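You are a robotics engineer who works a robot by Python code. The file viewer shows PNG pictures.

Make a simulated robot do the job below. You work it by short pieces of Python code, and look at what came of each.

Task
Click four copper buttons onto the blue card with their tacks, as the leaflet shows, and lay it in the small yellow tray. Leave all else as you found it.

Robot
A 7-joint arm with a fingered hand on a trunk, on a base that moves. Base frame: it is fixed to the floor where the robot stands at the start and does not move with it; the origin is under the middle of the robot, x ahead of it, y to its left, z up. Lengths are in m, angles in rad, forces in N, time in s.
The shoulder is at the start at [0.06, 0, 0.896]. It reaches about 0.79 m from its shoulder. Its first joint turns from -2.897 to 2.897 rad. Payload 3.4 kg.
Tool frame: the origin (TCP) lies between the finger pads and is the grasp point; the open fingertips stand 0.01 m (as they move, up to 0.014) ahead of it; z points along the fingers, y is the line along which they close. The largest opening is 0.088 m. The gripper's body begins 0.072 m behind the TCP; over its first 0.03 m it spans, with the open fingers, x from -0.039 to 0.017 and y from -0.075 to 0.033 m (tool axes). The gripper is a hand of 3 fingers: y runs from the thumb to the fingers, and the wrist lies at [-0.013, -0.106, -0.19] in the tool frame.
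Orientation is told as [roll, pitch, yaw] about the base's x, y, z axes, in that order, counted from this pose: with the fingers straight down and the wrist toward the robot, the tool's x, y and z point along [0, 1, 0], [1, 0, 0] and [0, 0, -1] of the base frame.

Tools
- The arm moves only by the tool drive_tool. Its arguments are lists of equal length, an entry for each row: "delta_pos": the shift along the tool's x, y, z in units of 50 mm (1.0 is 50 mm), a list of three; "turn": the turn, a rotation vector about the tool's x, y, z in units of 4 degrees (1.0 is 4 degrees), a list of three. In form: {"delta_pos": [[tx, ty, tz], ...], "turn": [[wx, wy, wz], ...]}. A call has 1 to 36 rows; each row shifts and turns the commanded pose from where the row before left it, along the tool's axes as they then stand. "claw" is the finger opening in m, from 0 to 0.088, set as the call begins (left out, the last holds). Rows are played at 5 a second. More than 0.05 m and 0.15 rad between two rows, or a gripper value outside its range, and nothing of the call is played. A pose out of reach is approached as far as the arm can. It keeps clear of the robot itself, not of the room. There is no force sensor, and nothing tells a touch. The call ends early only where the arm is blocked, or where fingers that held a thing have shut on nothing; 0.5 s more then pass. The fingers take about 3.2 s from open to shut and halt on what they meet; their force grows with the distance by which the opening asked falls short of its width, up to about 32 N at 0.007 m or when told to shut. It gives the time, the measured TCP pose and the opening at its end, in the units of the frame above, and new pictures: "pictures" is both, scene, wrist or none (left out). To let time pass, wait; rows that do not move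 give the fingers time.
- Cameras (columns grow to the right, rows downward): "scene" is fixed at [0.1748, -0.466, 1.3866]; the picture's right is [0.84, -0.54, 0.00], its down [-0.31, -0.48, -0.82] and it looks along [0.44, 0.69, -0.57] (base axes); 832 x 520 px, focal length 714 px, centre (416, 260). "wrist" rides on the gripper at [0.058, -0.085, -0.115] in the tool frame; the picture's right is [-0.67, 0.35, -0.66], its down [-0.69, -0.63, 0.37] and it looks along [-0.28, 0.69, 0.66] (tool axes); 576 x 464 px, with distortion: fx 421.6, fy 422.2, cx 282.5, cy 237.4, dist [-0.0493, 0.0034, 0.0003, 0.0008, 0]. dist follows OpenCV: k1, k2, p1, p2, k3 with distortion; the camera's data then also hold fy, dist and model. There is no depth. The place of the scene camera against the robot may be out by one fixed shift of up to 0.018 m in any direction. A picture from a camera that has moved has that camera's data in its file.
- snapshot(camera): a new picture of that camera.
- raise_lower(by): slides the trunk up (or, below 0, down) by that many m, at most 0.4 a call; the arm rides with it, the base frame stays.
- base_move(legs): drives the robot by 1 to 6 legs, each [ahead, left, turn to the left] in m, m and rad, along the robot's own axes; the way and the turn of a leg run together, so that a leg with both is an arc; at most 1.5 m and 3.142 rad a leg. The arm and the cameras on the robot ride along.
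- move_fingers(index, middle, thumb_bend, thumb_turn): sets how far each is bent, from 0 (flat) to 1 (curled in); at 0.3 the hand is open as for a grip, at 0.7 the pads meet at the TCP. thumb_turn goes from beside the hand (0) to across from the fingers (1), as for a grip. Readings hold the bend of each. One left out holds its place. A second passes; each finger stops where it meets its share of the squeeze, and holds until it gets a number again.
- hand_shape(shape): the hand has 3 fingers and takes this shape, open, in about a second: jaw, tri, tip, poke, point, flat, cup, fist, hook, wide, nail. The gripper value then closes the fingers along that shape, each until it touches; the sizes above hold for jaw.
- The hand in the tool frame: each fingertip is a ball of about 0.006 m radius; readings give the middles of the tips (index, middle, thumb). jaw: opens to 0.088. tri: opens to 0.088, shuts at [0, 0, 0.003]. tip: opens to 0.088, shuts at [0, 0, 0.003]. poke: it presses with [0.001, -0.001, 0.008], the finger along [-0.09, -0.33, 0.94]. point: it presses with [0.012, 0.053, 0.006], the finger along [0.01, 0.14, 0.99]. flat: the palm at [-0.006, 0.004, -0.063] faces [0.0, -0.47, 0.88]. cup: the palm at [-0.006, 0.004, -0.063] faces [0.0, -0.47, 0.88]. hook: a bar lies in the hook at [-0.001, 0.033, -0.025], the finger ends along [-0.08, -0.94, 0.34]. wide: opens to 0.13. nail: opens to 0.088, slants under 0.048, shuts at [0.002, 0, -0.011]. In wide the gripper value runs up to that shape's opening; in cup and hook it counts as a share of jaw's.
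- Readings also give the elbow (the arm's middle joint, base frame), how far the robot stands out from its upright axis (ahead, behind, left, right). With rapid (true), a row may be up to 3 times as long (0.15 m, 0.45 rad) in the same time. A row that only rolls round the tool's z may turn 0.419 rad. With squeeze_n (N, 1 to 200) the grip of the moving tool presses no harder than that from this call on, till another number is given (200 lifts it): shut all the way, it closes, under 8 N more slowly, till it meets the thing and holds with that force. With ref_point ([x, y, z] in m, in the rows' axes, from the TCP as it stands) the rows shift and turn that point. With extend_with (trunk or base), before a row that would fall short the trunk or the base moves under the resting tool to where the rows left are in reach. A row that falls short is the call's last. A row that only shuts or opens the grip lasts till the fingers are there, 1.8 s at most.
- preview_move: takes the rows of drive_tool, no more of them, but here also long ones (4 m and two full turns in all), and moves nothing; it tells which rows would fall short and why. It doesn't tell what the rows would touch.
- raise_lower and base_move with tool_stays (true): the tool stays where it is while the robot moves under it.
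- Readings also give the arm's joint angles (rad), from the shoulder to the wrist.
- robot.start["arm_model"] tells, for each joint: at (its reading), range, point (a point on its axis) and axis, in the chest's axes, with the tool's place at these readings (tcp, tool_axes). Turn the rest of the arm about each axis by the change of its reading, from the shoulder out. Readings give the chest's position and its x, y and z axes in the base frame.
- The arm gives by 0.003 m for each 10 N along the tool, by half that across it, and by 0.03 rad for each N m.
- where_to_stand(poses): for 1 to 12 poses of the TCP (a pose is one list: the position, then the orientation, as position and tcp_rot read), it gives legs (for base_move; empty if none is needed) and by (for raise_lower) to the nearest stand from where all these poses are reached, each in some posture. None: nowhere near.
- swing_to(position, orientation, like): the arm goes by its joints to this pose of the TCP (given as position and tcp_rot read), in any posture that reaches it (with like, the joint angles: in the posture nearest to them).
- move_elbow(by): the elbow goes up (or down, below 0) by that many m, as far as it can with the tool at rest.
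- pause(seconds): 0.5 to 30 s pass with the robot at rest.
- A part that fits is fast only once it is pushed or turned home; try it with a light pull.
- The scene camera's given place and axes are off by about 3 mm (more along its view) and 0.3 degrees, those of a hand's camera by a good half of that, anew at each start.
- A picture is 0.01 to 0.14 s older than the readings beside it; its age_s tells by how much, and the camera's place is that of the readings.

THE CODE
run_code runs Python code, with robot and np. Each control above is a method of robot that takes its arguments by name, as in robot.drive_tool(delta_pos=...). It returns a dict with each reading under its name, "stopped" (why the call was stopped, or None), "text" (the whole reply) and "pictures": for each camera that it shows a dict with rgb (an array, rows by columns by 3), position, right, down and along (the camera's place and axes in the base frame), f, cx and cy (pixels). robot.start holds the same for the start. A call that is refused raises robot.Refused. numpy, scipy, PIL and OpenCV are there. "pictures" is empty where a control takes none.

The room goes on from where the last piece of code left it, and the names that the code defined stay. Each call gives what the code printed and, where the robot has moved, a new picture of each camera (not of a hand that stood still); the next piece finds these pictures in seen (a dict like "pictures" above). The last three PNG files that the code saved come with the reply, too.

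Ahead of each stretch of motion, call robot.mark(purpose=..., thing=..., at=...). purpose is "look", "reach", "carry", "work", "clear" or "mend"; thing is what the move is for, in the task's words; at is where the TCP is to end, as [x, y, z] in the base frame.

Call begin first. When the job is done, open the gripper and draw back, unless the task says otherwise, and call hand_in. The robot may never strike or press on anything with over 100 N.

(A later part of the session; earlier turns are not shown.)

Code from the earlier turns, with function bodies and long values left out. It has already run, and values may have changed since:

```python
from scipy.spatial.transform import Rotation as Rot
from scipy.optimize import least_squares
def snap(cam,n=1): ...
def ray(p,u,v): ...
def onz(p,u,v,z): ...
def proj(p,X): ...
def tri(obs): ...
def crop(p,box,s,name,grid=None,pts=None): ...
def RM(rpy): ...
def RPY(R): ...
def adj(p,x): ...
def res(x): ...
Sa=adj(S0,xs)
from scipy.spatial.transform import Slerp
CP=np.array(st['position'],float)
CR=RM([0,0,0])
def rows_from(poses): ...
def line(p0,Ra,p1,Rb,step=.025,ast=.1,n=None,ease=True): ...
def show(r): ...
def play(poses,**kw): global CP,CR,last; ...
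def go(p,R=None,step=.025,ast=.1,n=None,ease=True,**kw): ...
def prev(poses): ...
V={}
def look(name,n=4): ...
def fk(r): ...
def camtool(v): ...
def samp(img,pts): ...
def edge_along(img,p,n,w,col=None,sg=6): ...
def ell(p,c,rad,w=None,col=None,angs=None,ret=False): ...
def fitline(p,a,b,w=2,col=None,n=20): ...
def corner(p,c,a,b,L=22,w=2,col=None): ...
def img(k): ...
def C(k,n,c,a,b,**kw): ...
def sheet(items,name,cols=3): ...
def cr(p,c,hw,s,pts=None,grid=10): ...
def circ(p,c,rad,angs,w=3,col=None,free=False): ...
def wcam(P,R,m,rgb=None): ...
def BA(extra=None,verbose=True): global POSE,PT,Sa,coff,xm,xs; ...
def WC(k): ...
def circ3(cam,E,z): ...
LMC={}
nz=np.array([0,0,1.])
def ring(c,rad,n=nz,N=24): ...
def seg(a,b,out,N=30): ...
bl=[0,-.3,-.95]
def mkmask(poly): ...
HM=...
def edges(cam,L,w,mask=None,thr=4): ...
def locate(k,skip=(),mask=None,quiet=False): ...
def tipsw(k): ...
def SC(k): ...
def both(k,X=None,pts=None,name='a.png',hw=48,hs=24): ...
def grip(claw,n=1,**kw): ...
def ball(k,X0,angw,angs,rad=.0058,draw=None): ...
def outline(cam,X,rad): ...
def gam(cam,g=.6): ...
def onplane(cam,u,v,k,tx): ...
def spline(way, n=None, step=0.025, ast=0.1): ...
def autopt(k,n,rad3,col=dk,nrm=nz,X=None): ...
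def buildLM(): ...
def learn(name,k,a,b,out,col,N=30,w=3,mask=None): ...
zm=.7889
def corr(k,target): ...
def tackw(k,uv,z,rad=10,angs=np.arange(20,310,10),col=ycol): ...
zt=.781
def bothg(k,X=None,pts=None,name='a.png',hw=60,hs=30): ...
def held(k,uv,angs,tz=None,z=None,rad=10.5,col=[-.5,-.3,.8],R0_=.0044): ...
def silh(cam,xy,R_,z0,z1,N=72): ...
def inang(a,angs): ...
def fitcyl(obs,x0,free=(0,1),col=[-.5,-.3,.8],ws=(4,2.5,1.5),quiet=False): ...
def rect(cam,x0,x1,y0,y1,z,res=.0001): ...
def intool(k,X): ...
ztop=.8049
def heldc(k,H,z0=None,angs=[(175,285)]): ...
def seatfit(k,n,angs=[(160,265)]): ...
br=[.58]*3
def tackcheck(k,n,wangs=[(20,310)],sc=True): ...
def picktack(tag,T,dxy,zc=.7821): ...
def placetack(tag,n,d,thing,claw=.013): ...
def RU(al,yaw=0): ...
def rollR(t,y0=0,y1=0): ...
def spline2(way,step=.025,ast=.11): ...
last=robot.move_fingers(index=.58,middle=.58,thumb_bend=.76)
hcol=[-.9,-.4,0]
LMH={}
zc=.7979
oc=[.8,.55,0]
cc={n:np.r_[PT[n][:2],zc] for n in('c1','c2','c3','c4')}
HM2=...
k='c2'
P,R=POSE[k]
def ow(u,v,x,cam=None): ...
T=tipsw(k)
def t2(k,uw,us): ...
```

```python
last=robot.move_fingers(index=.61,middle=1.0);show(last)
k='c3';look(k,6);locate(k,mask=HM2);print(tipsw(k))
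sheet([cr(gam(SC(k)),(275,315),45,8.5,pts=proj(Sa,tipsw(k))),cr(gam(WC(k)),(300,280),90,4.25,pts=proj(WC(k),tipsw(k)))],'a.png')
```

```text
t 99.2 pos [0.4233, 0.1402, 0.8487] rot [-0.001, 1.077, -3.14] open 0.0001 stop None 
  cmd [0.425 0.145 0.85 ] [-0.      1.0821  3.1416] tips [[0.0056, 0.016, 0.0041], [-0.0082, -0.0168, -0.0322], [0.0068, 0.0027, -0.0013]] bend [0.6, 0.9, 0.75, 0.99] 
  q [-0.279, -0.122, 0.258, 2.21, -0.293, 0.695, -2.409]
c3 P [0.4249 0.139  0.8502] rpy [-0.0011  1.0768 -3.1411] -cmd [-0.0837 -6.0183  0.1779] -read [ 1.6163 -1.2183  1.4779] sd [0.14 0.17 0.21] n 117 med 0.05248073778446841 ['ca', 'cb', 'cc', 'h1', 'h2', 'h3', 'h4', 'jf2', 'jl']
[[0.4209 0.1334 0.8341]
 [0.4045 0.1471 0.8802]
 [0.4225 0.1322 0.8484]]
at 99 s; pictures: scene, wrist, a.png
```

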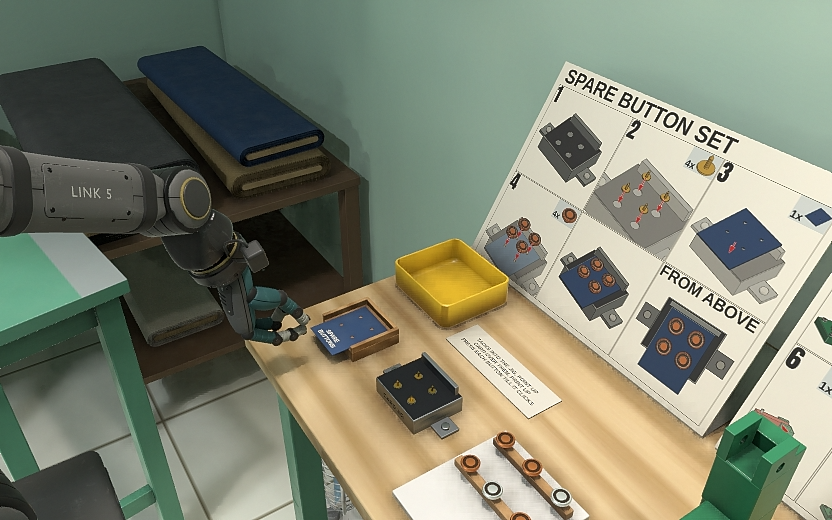

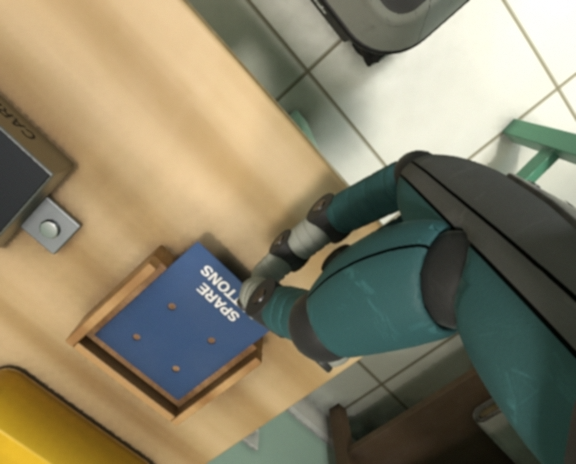

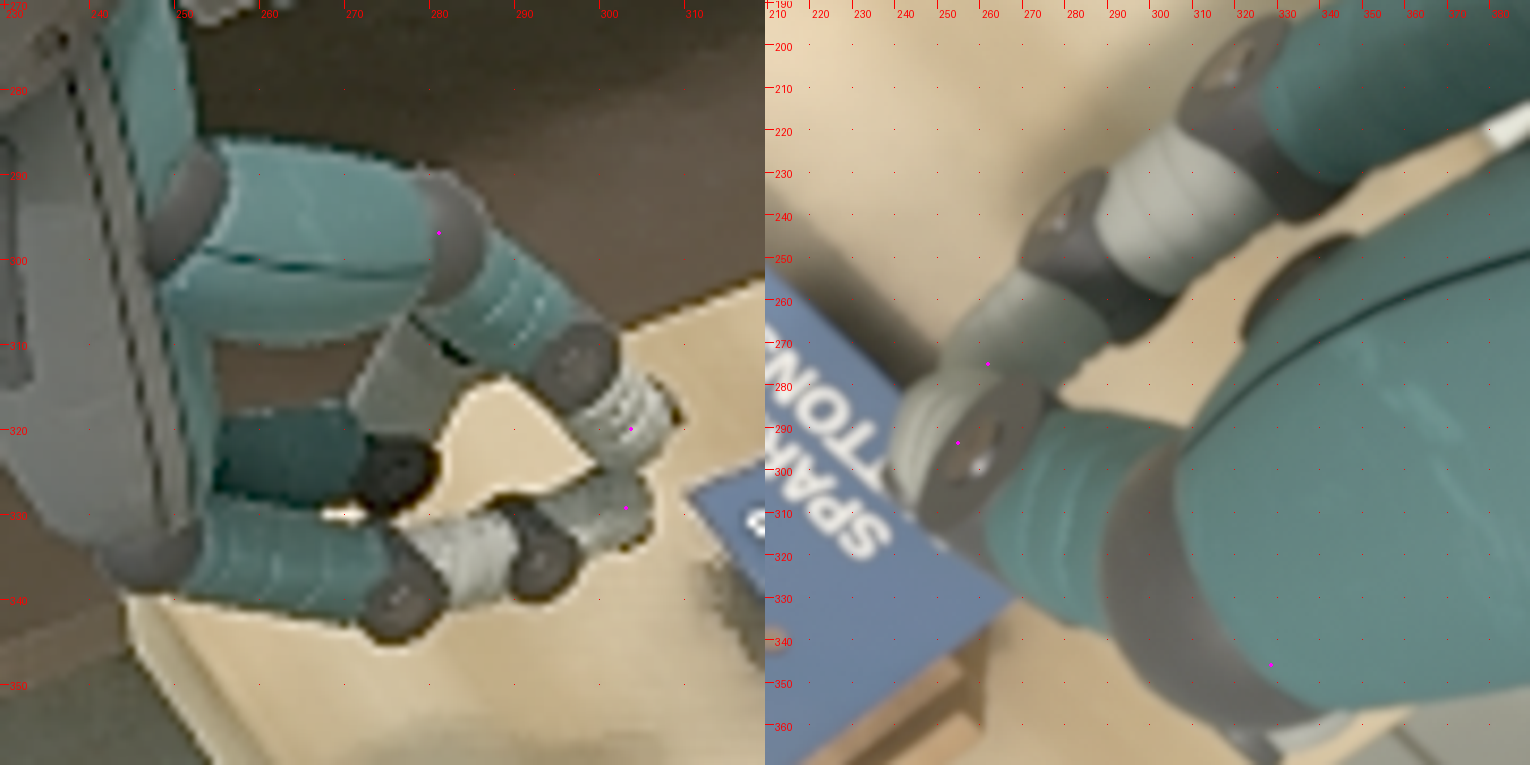

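```python
k='c3';look(k,12);locate(k,mask=HM2);T=tipsw(k)
a=ball(k,T[0],(185,235),(-50,80),rad=.0057);b=ball(k,T[2],(165,285),(20,150),rad=.0062)
print('line base',(b-a)*1e3,np.linalg.norm(b-a))
print('DIP',t2(k,(279,242),(293.5,336)),'PIP',t2(k,(319,205),(276.7,340)))
P,R=POSE[k];print('mid PIP',ow(276.5,325.5,-.007),ow(276.5,325.5,-.010))
print('card z',[fitcyl([(WC(j),(0,360)) for j in('card0','c3')]+[(Sa,(0,360))],[*PT[n][:2],.0017,.7979,0],free=(0,1,2,3),col=hcol,ws=(1.5,1.5),quiet=True) for n in('h1','h2','h3','h4')])
crop(V['c1']['w'],(60,220,300,430),6,'a.png',grid=20)
```

```text
c3 P [0.4249 0.139  0.8502] rpy [-0.001   1.0768 -3.1411] -cmd [-0.0815 -6.0162  0.1858] -read [ 1.6185 -1.2162  1.4858] sd [0.14 0.17 0.21] n 117 med 0.05603278504183067 ['ca', 'cb', 'cc', 'h1', 'h2', 'h3', 'h4', 'jf2', 'jl']
c3 ball [0.4198 0.1345 0.8331 0.0057] tool [ 4.5252 17.4613  3.5848] med 0.3752487221762004
c3 ball [0.4215 0.132  0.8495 0.0061] tool [ 6.956  2.211 -2.667] med 0.7250337257820132
line base [ 1.7306 -2.4365 16.39  ] 0.01666022879625059
DIP (array([12. , 21.8, -9.9]), array([-19. , -12.1, -14.5]), 0.14) PIP (array([ 15. ,  26.4, -31.8]), array([-40.5, -15. ,  -8.2]), 0.16)
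mid PIP (array([ -7. ,  20.6, -24.1]), array([-31. ,   7. ,  -6.7])) (array([-10. ,  22.4, -21.9]), array([-30. ,  10. ,  -9.3]))
card z [array([0.4811, 0.156 , 0.0017, 0.7979, 0.    ]), array([0.5089, 0.156 , 0.0017, 0.7979, 0.    ]), array([0.509 , 0.1282, 0.0017, 0.7978, 0.    ]), array([0.4811, 0.1281, 0.0018, 0.7977, 0.    ])]
at 99 s; pictures: a.png
```

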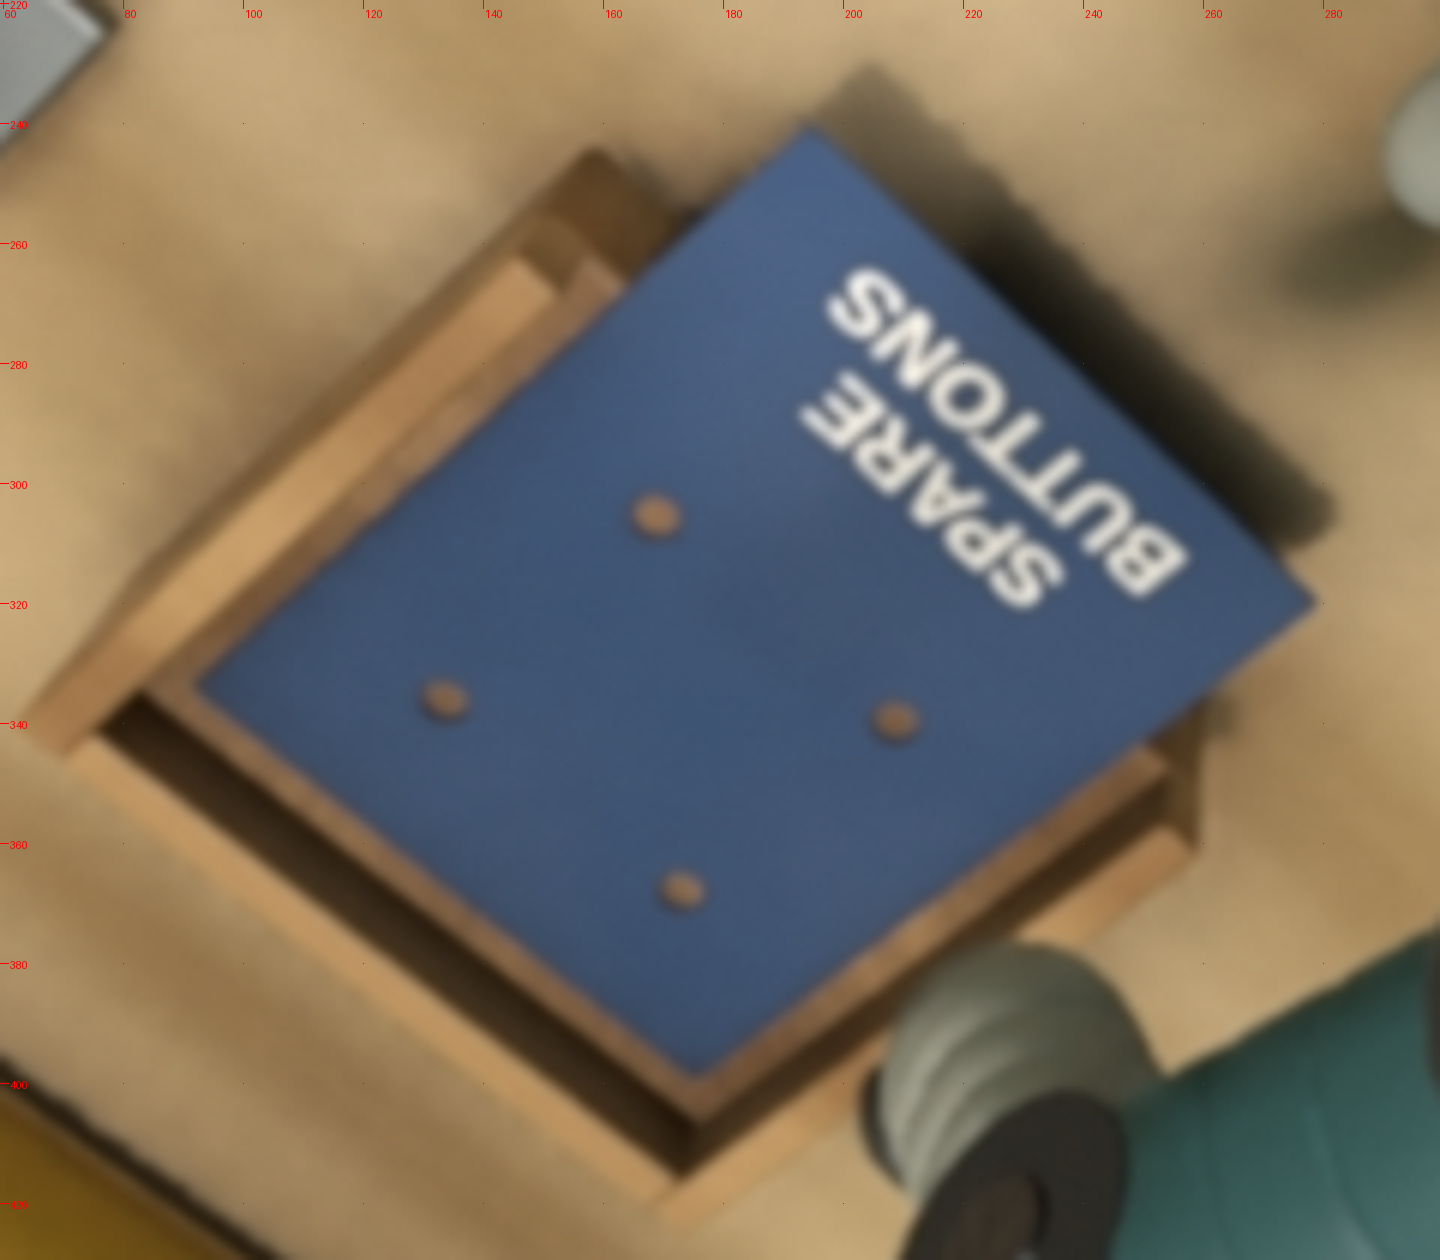

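```python
robot.mark(purpose='reach',thing='blue card',at=[.457,.148,.8085])
last=robot.move_fingers(index=.585,middle=.86);show(last)
OFF=np.array([0,-.0058,.0005])
c=np.array([.436,.148,.8095])-OFF
r=play(spline([(c+[-.001,0,.008],CR),(c,CR,1.5)],step=.015),squeeze_n=12)
k='c4';look(k,6);locate(k,mask=HM2);print(tipsw(k))
sheet([cr(gam(SC(k)),proj(Sa,POSE[k][0])+[-10,10],45,8.5,pts=proj(Sa,tipsw(k))),cr(gam(WC(k)),(280,280),90,4.25,pts=proj(WC(k),tipsw(k)))],'a.png')
```

```text
t 100.2 pos [0.4233, 0.1402, 0.8487] rot [-0.001, 1.077, -3.14] open 0.0018 stop None 
  cmd [0.425 0.145 0.85 ] [-0.      1.0821  3.1416] tips [[0.0058, 0.0181, 0.0039], [-0.0085, -0.0106, -0.0252], [0.0068, 0.0027, -0.0013]] bend [0.58, 0.86, 0.75, 0.99] 
  q [-0.279, -0.122, 0.258, 2.21, -0.293, 0.695, -2.409]
t 101.6 pos [0.435, 0.1499, 0.8076] rot [0.001, 1.077, -3.14] open 0.0018 stop None 
  cmd [0.436  0.1538 0.809 ] [-0.      1.0821  3.1416] tips [[0.0058, 0.0181, 0.0039], [-0.0085, -0.0106, -0.0252], [0.0068, 0.0027, -0.0013]] bend [0.58, 0.86, 0.75, 0.99] 
  q [-0.279, 0.019, 0.283, 2.217, -0.431, 0.578, -2.255]
c4 P [0.4363 0.1498 0.8075] rpy [ 0.0003  1.0765 -3.1404] -cmd [ 0.2899 -3.9927 -1.494 ] -read [ 1.2899 -0.0927 -0.094 ] sd [0.24 0.15 0.34] n 91 med 0.08048913684777763 ['ca', 'cb', 'cc', 'h1', 'h2', 'h3', 'h4']
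[[0.4311 0.144  0.7897]
 [0.4191 0.1583 0.8288]
 [0.4339 0.143  0.8057]]
at 102 s; pictures: scene, wrist, a.png
```

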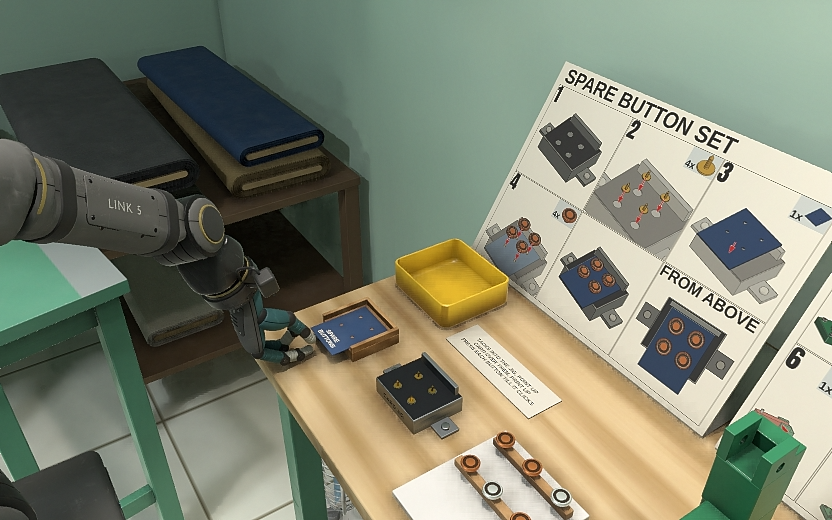

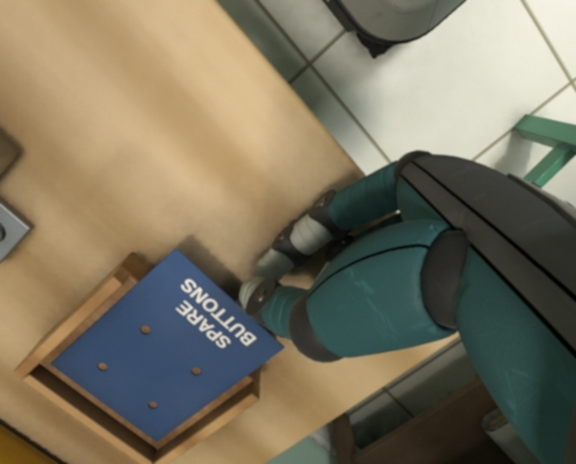

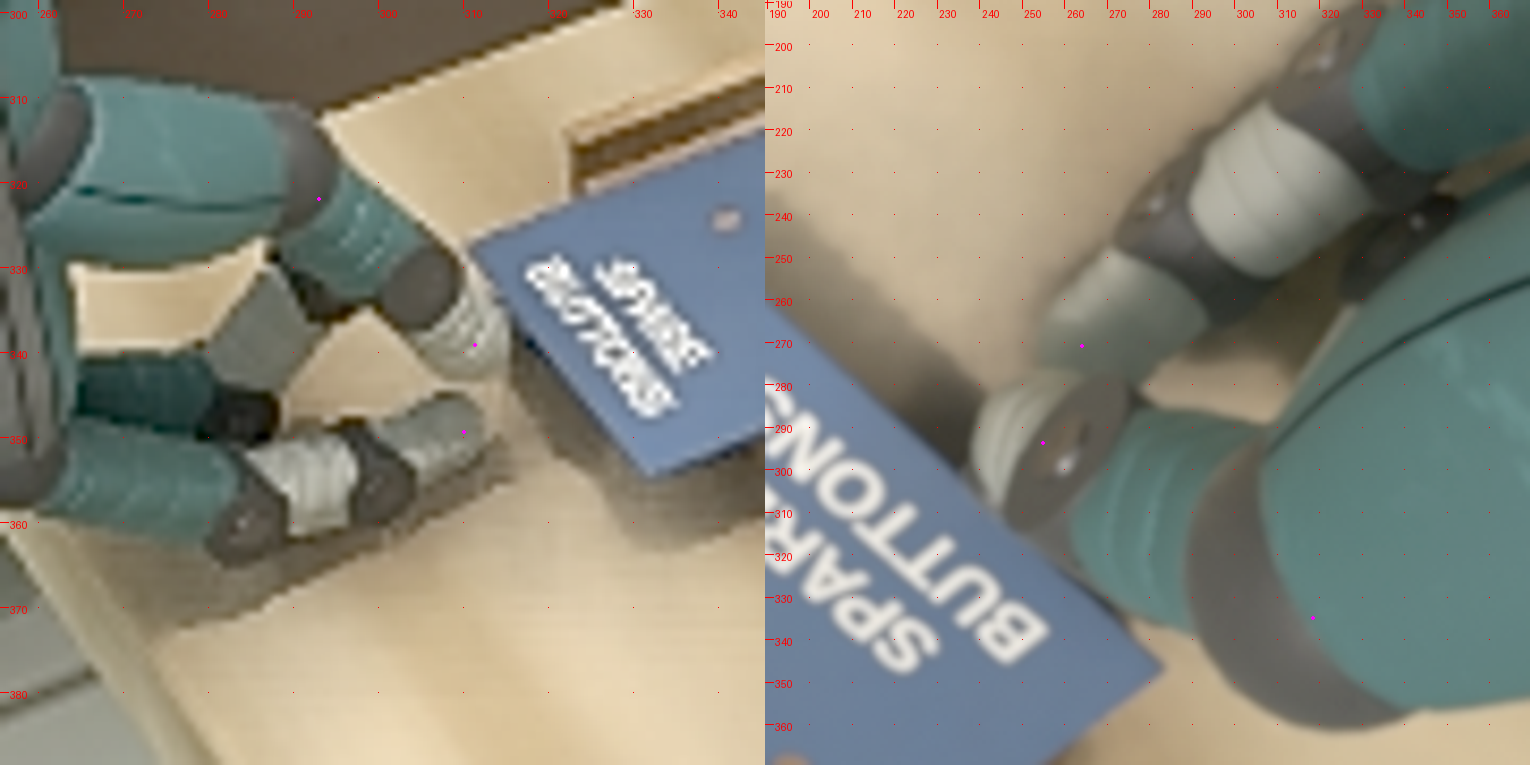

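```python
r=go(CP+[.0205,-.0015,.0003],n=5)
k='c5';look(k,4);locate(k,mask=HM2);print(tipsw(k))
def cardpic(k,name='a.png',pts=None):
    X=POSE[k][0]+[.025,-.005,-.01]
    sheet([cr(gam(SC(k),.7),proj(Sa,X),55,7,pts=None if pts is None else proj(Sa,pts)),cr(gam(WC(k),.7),proj(WC(k),X),128,3,pts=None if pts is None else proj(WC(k),pts))],name)
cardpic(k)
```

```text
t 103.1 pos [0.456, 0.148, 0.8089] rot [-0.001, 1.077, -3.14] open 0.0018 stop None 
  cmd [0.4565 0.1523 0.8093] [-0.      1.0821  3.1416] tips [[0.0058, 0.0181, 0.0039], [-0.0085, -0.0106, -0.0252], [0.0068, 0.0027, -0.0013]] bend [0.58, 0.86, 0.75, 0.99] 
  q [-0.262, 0.08, 0.267, 2.145, -0.429, 0.581, -2.297]
c5 P [0.4572 0.1476 0.8089] rpy [-0.0002  1.0751 -3.1397] -cmd [ 0.7489 -4.6926 -0.4366] -read [ 1.2489 -0.3926 -0.0366] sd [0.14 0.1  0.25] n 77 med 0.1034510873208999 ['ca', 'cb', 'cc', 'h2', 'h3', 'h4', 'jf2', 'jl']
[[0.4521 0.1418 0.7911]
 [0.4401 0.1561 0.8302]
 [0.4548 0.1408 0.8071]]
at 103 s; pictures: scene, wrist, a.png
```

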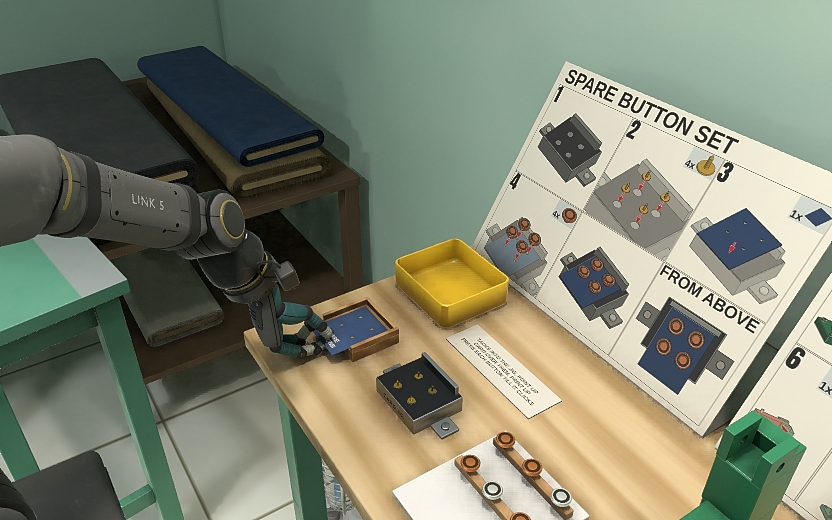

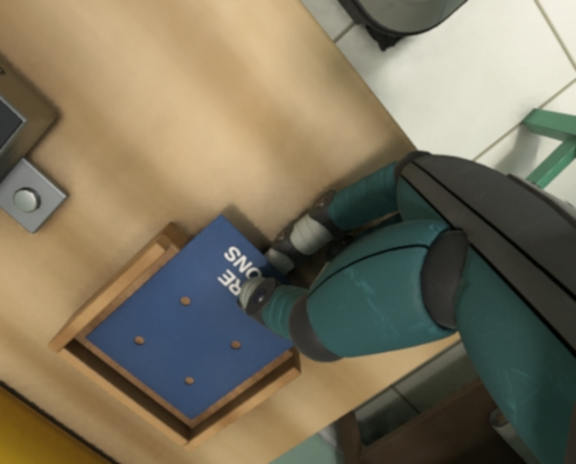

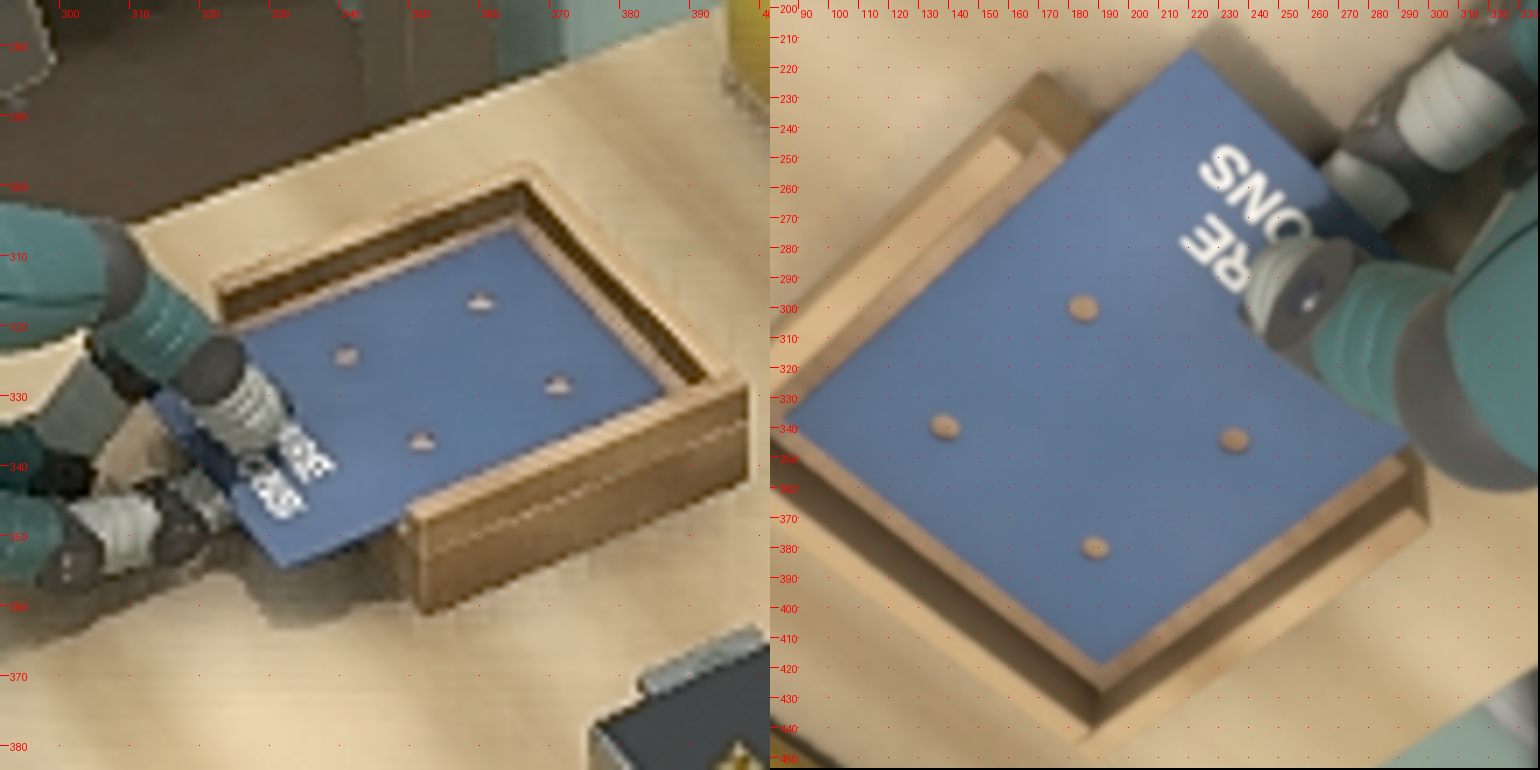

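```python
for n in LMH: LMC.pop(n)
# card model: origin in the middle of the holes
HC={'j1':np.array([-.014,.014,0]),'j2':np.array([.014,.014,0]),'j3':np.array([.014,-.014,0]),'j4':np.array([-.014,-.014,0])}
C0=np.mean([PT[n] for n in('h1','h2','h3','h4')],0)
cm={'c1':np.array([-.05,.03,0]),'c2':np.array([.03,.03,0]),'c3':np.array([.03,-.03,0]),'c4':np.array([-.05,-.03,0])}
bc=[.7,0,-.7]
CM={'ca':(*seg(cm['c1'],cm['c4'],[-1,0,0]),bc),'cb':(*seg(cm['c2'],cm['c3'],[1,0,0]),bc),'cc':(*seg(cm['c1'],cm['c2'],[0,1,0]),bc),'cd':(*seg(cm['c4'],cm['c3'],[0,-1,0]),bc)}
for n in HC: CM[n]=(*ring(HC[n],.0017,nz,16),bc)
HM3=mkmask([(576,195),(520,168),(500,165),(415,145),(360,165),(315,190),(262,245),(250,272),(234,282),(232,305),(250,325),(290,350),(330,368),(460,335),(545,464),(576,464)])
def cardfit(k,p0,Rc0,ws=(8,4,2),scene=True,skipS=(),skipW=(),quiet=False):
    x=np.zeros(6);ps=lambda x:(p0+x[:3],Rot.from_rotvec(x[3:]).as_matrix()@Rc0)
    for w in ws:
        p,Rc=ps(x);L={n:(p+X@Rc.T,np.array(D)@Rc.T,T@Rc.T,col) for n,(X,D,T,col) in CM.items()};data=[]
        for cam,ww,mask,sk in[(WC(k),w,HM3,skipW)]+([(SC(k),max(1.5,w/2),None,skipS)] if scene else []):
            E=edges(cam,{n:a for n,a in L.items() if n not in sk and (n[0]=='c' or (w<5 and 'dist' in cam))},ww,mask,thr=3)
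            data.append((cam,(np.array([e[1] for e in E])-p)@Rc,np.array([e[2] for e in E]),np.array([e[3] for e in E])))
        def f(x):
            p,Rc=ps(x);return np.concatenate([((proj(c,p+X@Rc.T)-U)*N).sum(1) for c,X,U,N in data])
        s=least_squares(f,x,loss='cauchy',f_scale=max(.4,w/5),x_scale=[.001]*3+[.02]*3);x=s.x
    p,Rc=ps(x)
    if not quiet: print('card',p,'rpy deg',Rot.from_matrix(Rc).as_euler('xyz',degrees=True).round(2),'n',[len(d[1]) for d in data],'med',np.median(np.abs(s.fun)).round(2))
    return p,Rc
cardfit('c5',C0,np.eye(3),skipS=['cd']);print(C0)
learn('tf','c5',(.3765,.05,zt),(.3765,.2,zt),[-1,0,0],[-.7,0,.7],w=8,mask=HM3)
last=robot.move_fingers(index=.665);show(last)
k='c6';look(k,4);POSE[k]=POSE['c5']
cp=cardfit(k,C0+[0,0,.002],np.eye(3),skipS=['cd'])
cardpic(k,pts=cp[0]+np.array(list(HC.values())+list(cm.values()))@cp[1].T)
```

```text
card [0.4952 0.1422 0.7979] rpy deg [-0.12 -0.04  0.1 ] n [92, 83] med 0.1
[0.495  0.1421 0.7979]
tf [0.3777 0.05   0.781 ] [0.3781 0.2    0.781 ] 37 0.028102164026149304
t 104.4 pos [0.4558, 0.1481, 0.8088] rot [-0.001, 1.077, -3.14] open 0.0 stop None 
  cmd [0.4565 0.1523 0.8093] [-0.      1.0821  3.1416] tips [[0.0043, 0.0104, 0.0029], [-0.0085, -0.0106, -0.0252], [0.0054, 0.0013, -0.0016]] bend [0.66, 0.86, 0.74, 1.0] 
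  q [-0.262, 0.08, 0.267, 2.145, -0.431, 0.581, -2.297]
card [0.4971 0.1448 0.8019] rpy deg [-1.69  4.38  1.93] n [94, 78] med 0.2
at 104 s; pictures: scene, wrist, a.png
```

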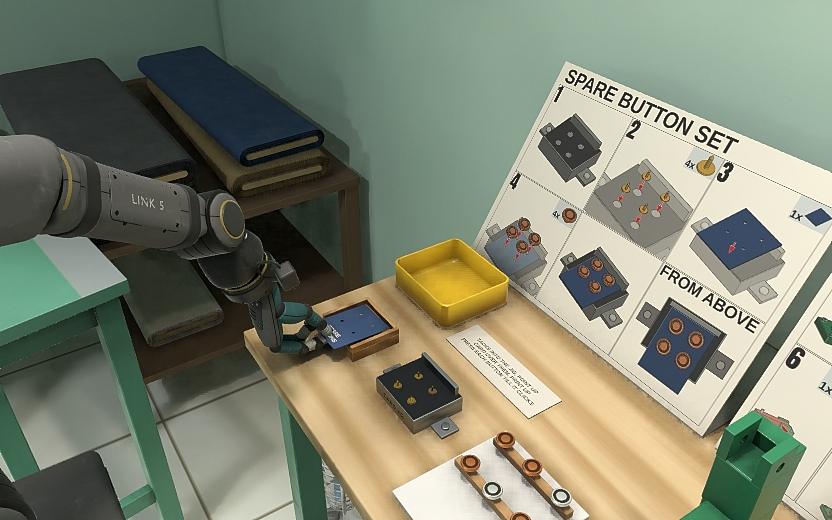

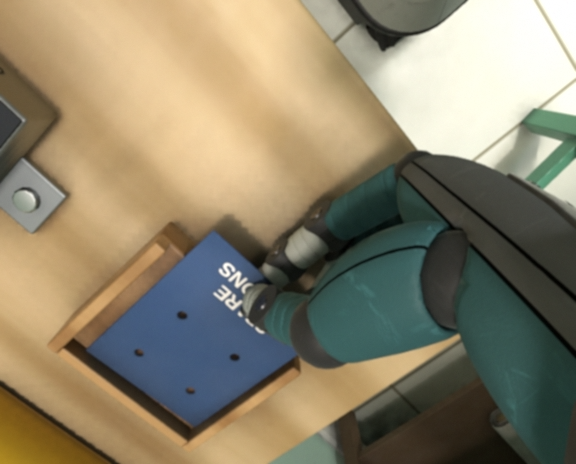

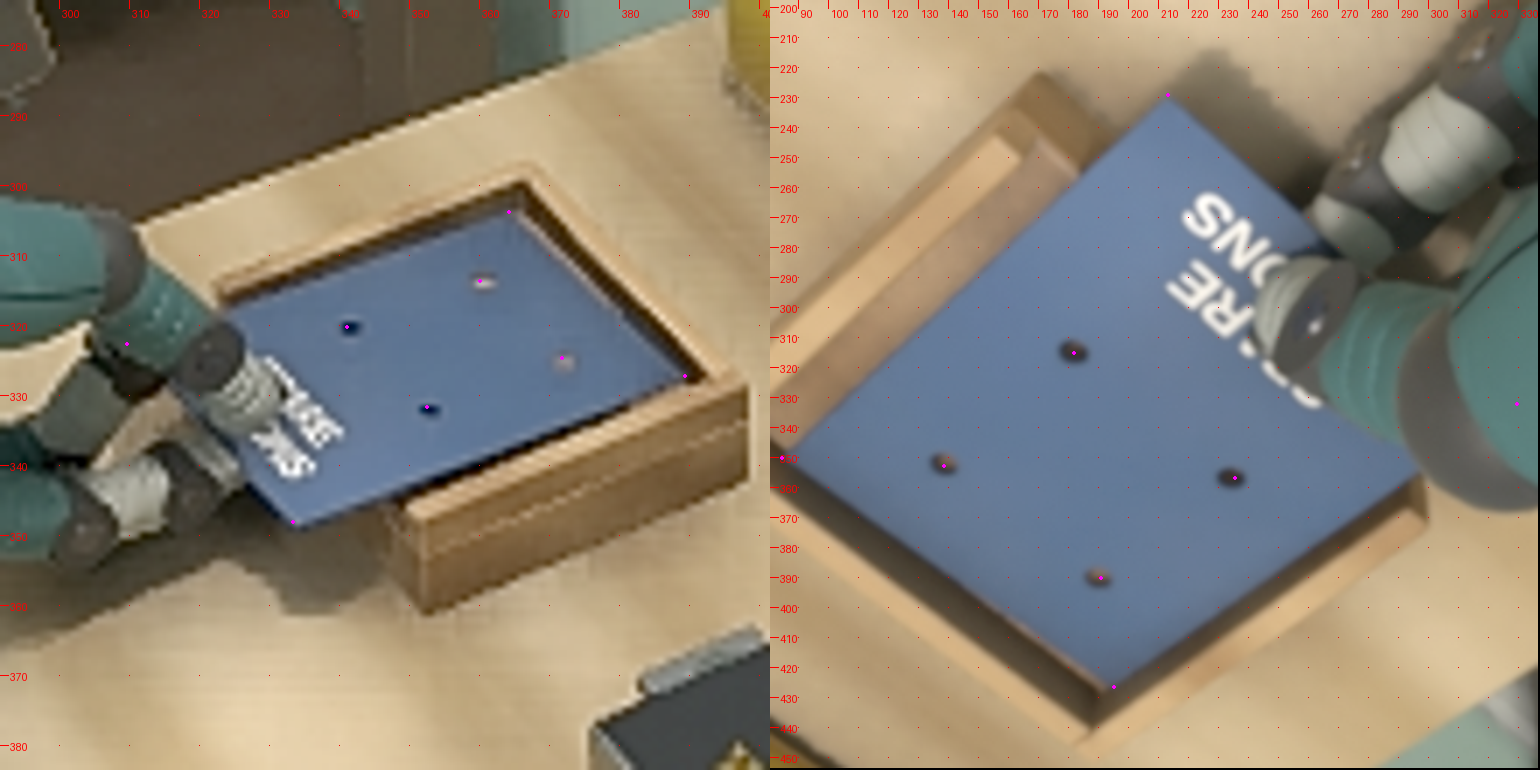

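```python
robot.mark(purpose='carry',thing='blue card',at=[.455,.012,.811])
r=go(CP+[-.002,-.001,.024],n=5)
k='c7';look(k,4);locate(k,mask=HM3)
def carry_pred(k0,k1,cp):
    P0,Ra=POSE[k0];P1,Rb=POSE[k1];M=Rb@Ra.T;return P1+M@(cp[0]-P0),M@cp[1]
cp=cardfit(k,*carry_pred('c6',k,cp),ws=(12,8,4,2))
def cardpts(cp): return cp[0]+np.array(list(HC.values())+list(cm.values()))@cp[1].T
cardpic(k,pts=cardpts(cp))
```

```text
t 105.8 pos [0.455, 0.1472, 0.8337] rot [-0.002, 1.079, 3.143] open 0.0 stop None 
  cmd [0.4545 0.1513 0.8333] [-0.      1.0821  3.1416] tips [[0.0043, 0.0104, 0.0029], [-0.0085, -0.0106, -0.0252], [0.0043, 0.0021, 0.0005]] bend [0.65, 0.86, 0.75, 1.0] 
  q [-0.253, 0.023, 0.272, 2.119, -0.361, 0.651, -2.368]
c7 P [0.4549 0.147  0.833 ] rpy [-0.0025  1.0791 -3.1412] -cmd [ 0.371  -4.3282 -0.2859] -read [-0.129  -0.2282 -0.6859] sd [0.14 0.15 0.35] n 45 med 0.057787143050514245 ['jf2', 'jl', 'tf']
card [0.4954 0.1443 0.8219] rpy deg [-4.64  7.3   1.49] n [93, 109] med 0.08
at 106 s; pictures: scene, wrist, a.png
```

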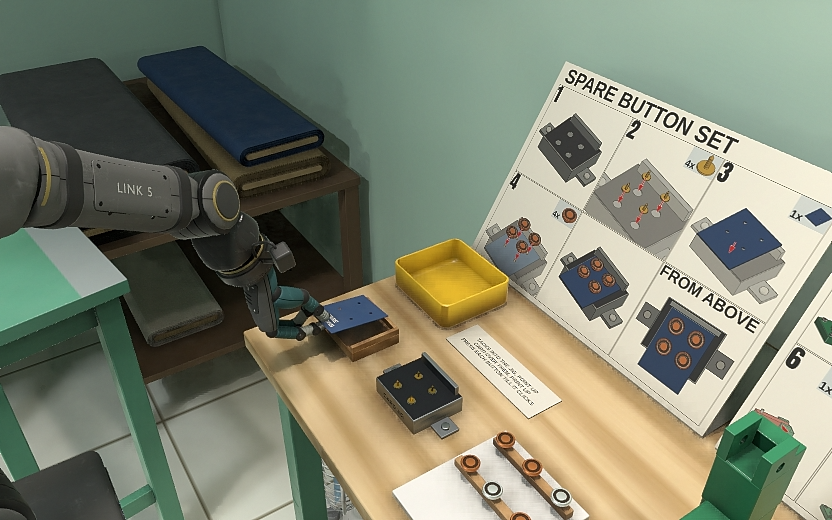

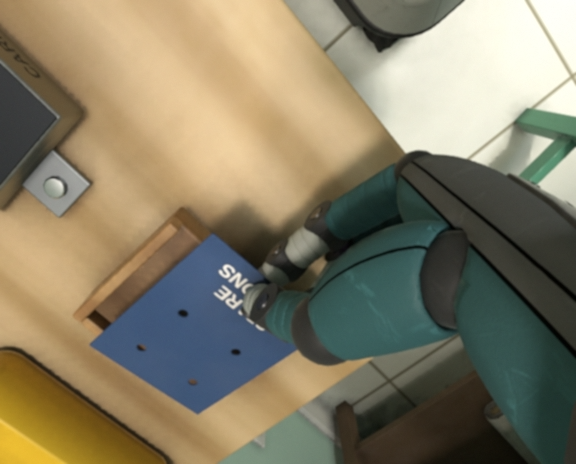

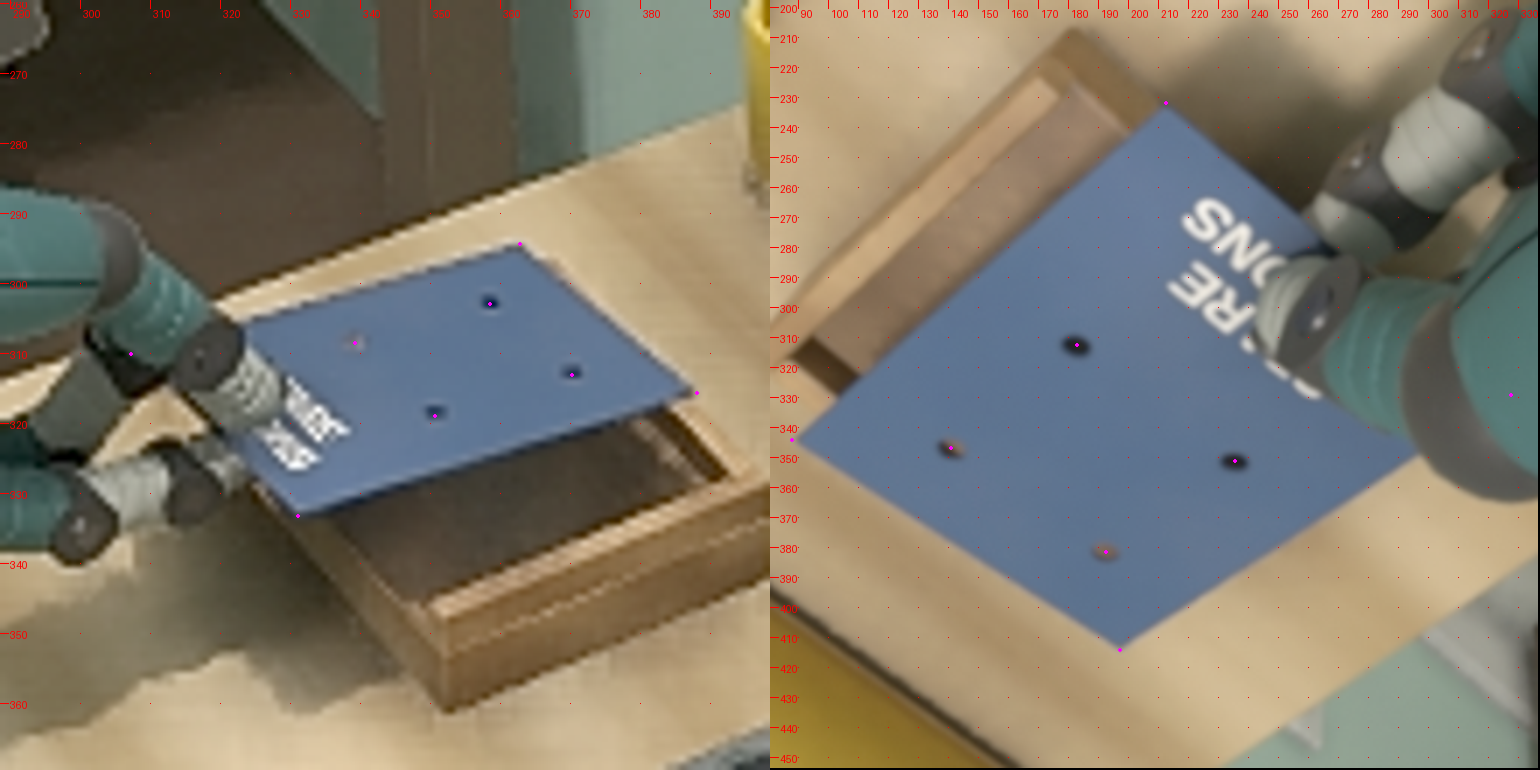

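```python
JC=np.mean([PT[n] for n in HC],0)
def cardcmd(k,cp,pt,Rt=np.eye(3)):
    P,R=POSE[k];M=Rt@cp[1].T;Pn=np.array(pt)+M@(P-cp[0]);return CP+(Pn-P),M@CR
c,Rc=cardcmd('c7',cp,[JC[0]-.0005,JC[1],.8205]);print(c)
ps=spline([(np.r_[(CP[:2]+c[:2])/2,c[2]+.006],Slerp([0,1],Rot.from_matrix([CR,Rc]))(.9).as_matrix()),(c+[0,.003,.003],Rc),(c,Rc,1)],step=.018)
r=play(ps)
k='c8';look(k,4);locate(k,mask=HM3)
cp=cardfit(k,*carry_pred('c7',k,cp),ws=(12,8,4,2))
cardpic(k,pts=cardpts(cp))
```

```text
[0.4527 0.0149 0.827 ]
t 108.2 pos [0.4531, 0.0101, 0.8272] rot [-0.225, 1.195, 2.904] open 0.0 stop None 
  cmd [0.4527 0.0149 0.827 ] [-0.2334  1.1981  2.8978] tips [[0.0043, 0.0104, 0.0029], [-0.0085, -0.0106, -0.0252], [0.0043, 0.0021, 0.0005]] bend [0.65, 0.86, 0.75, 1.0] 
  q [-0.243, -0.178, -0.185, 2.407, -0.009, 0.349, -3.033]
c8 P [0.4551 0.0095 0.8252] rpy [-0.239   1.1975  2.8977] -cmd [ 2.423  -5.3626 -1.8098] -read [ 1.9784 -0.5998 -2.036 ] sd [0.15 0.11 0.14] n 115 med 0.2737900221516673 ['jf', 'jl', 'la', 'lb', 'lc', 'mleft']
card [0.4954 0.0056 0.8203] rpy deg [-1.56  0.47 -0.07] n [93, 109] med 0.3
at 108 s; pictures: scene, wrist, a.png
```

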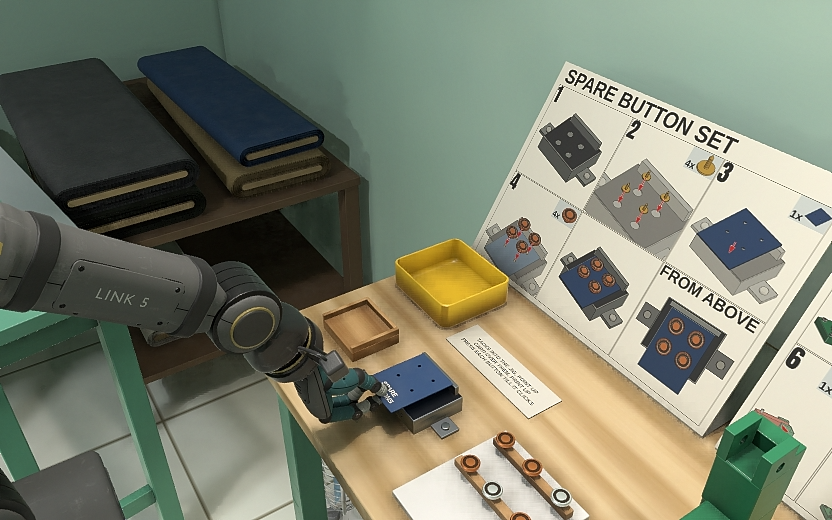

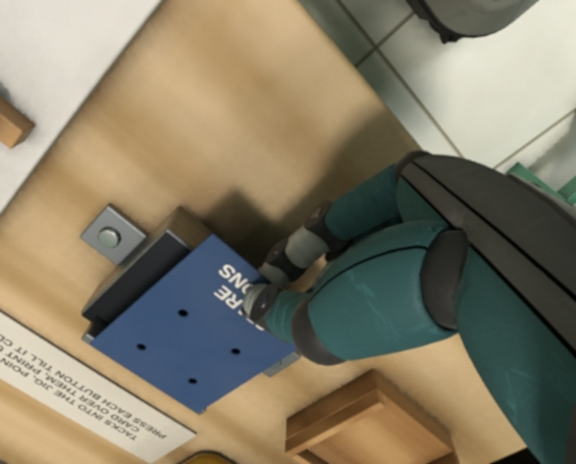

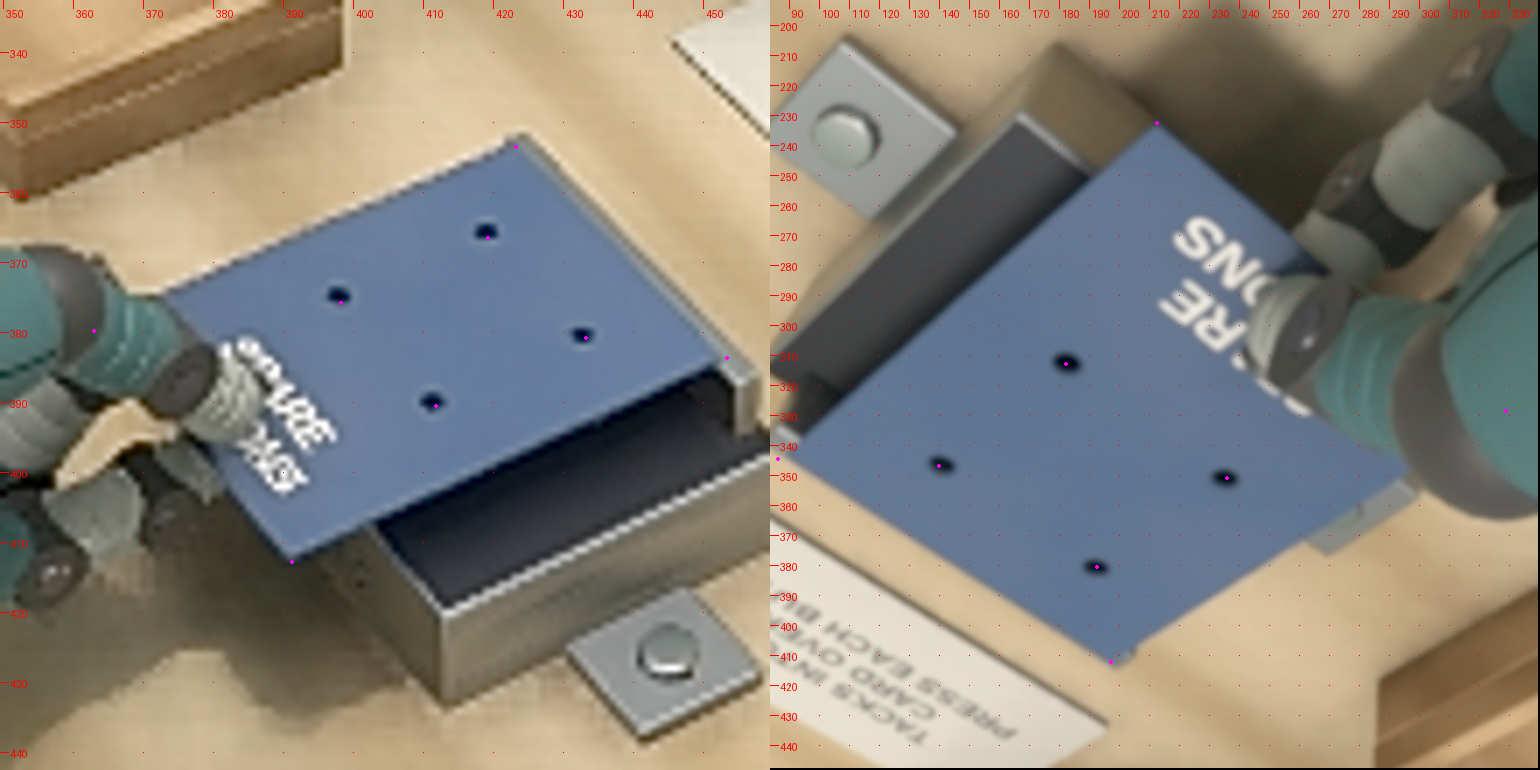

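```python
learn('jr','t1m',(.469,-.0318,ztop),(.53,-.0318,ztop),[0,-1,0],br,N=30)
learn('jr','t1a',(.469,-.0318,ztop),(.53,-.0318,ztop),[0,-1,0],br,N=30)
learn('jr','t3d',(.495,-.0318,ztop),(.507,-.0318,ztop),[0,-1,0],br,N=30,mask=np.zeros_like(HM))
learn('jr','t1a',(.469,-.0318,ztop),(.53,-.0318,ztop),[0,-1,0],br,N=30)
LU={n:LMC[n] for n in('jr','la','lb','lc')}
LU['jf']=(*seg(np.array([.4677,-.0315,ztop]),np.array([.4677,-.023,ztop]),[-1,0,0],14),br)
LU['ml']=(*seg(np.array([.4073,-.0855,zm+.0004]),np.array([.5518,-.0857,zm+.0004]),[0,1,0],20),bl)
for n in HC: CM[n]=(*ring(HC[n],.0017,nz,16),[.3,.5,.8])
for n in('ca','cb','cc','cd'): CM[n]=CM[n][:3]+([.5,0,-.8],)
def joint(k,cp,ws=(4,2.5,1.5),holes=True,skipS=('ca',),L=None):
    v=V[k];P0=np.array(v['r']['position'])+[.0005,-.0003,.0002];Ra=RM(v['r']['tcp_rot']);x=np.zeros(12)
    hp=lambda x:(P0+x[:3],Rot.from_rotvec(x[3:6]).as_matrix()@Ra);cq=lambda x:(cp[0]+x[6:9],Rot.from_rotvec(x[9:]).as_matrix()@cp[1])
    arr=lambda E:[np.array([e[i] for e in E]) for i in(1,2,3)]
    for w in ws:
        cam=wcam(*hp(x),xm,v['w']['rgb']);p,Rc=cq(x)
        LC={n:(p+X@Rc.T,np.array(D)@Rc.T,T@Rc.T,col) for n,(X,D,T,col) in CM.items() if holes or n[0]=='c'}
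        E0=edges(cam,LU if L is None else L,w,HM3);A=arr(E0);E1=edges(cam,LC,w,HM3,3);B=arr(E1);E2=edges(SC(k),{n:a for n,a in LC.items() if n not in skipS},max(1,w/3),None,3);Cc=arr(E2)
        B[0]=(B[0]-p)@Rc;Cc[0]=(Cc[0]-p)@Rc
        def f(x):
            cam=wcam(*hp(x),xm);p,Rc=cq(x)
            return np.r_[((proj(cam,A[0])-A[1])*A[2]).sum(1)/.6,((proj(cam,p+B[0]@Rc.T)-B[1])*B[2]).sum(1)/.6,((proj(Sa,p+Cc[0]@Rc.T)-Cc[1])*Cc[2]).sum(1)/.4,x[:3]/.001,x[3:6]/.002]
        s=least_squares(f,x,loss='cauchy',f_scale=1.2,x_scale=[.001]*9+[.02]*3);x=s.x
    POSE[k]=hp(x);p,Rc=cq(x);nm=np.array([e[0] for e in E0]+['w'+e[0] for e in E1]+['s'+e[0] for e in E2])
    print(k,'P',POSE[k][0],'-cmd',(POSE[k][0]-v['CP'])*1e3,'-read',(POSE[k][0]-v['r']['position'])*1e3,{str(n):round(float(np.median(s.fun[:-6][nm==n])),1) for n in dict.fromkeys(nm)})
    print('card',p,'rpy',Rot.from_matrix(Rc).as_euler('xyz',degrees=True).round(2),'holes-seats',{n:((p+Rc@HC[n]-PT[n])*1e3).round(2).tolist() for n in HC})
    return p,Rc
k='c8';look(k,8);cp=joint(k,(cp[0]+[-.0005,.0005,.0005],np.eye(3)))
cardpic(k,pts=cardpts(cp))
c,Rc=cardcmd(k,cp,[JC[0]-.0002,JC[1],.8145]);prev([(c,Rc),(c-[0,0,.01],Rc),(c-[.025,0,.01],Rc)])
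```

```text
jr [ 0.469  -0.0328  0.8049] [ 0.53   -0.0315  0.8049] 80 0.053417737365069266
jr [ 0.469  -0.0315  0.8049] [ 0.53   -0.0322  0.8049] 80 0.05613770782599541
jr [ 0.495  -0.0308  0.8049] [ 0.507  -0.0309  0.8049] 80 0.022583090418248596
jr [ 0.469  -0.0315  0.8049] [ 0.53   -0.0322  0.8049] 80 0.05613770782599541
c8 P [0.4539 0.0098 0.8274] -cmd [ 1.2651 -5.0296  0.446 ] -read [ 0.8205 -0.2668  0.2197] {'jr': 0.4, 'la': -0.2, 'lb': -0.4, 'lc': 0.3, 'jf': 0.2, 'ml': 0.1, 'wca': -0.3, 'wcb': 0.3, 'wcc': 0.3, 'wcd': -0.2, 'wj1': 0.4, 'wj2': 0.3, 'wj3': 0.1, 'wj4': -0.0, 'scb': -1.2, 'scc': 0.2, 'scd': -0.3, 'sj1': -0.0, 'sj2': -0.1, 'sj3': 0.1, 'sj4': -0.1}
card [0.4958 0.0065 0.8204] rpy [-0.24  0.62 -0.34] holes-seats {'j1': [0.82, -0.67, 16.58], 'j2': [0.81, -0.91, 16.29], 'j3': [0.65, -0.92, 16.4], 'j4': [0.61, -0.73, 16.7]}
every row is in reach
fingertips at the last pose, as now bent (base frame): [[0.425, 0.007, 0.798], [0.406, 0.018, 0.829], [0.425, 0.008, 0.808]]
at 108 s; pictures: scene, wrist, a.png
```

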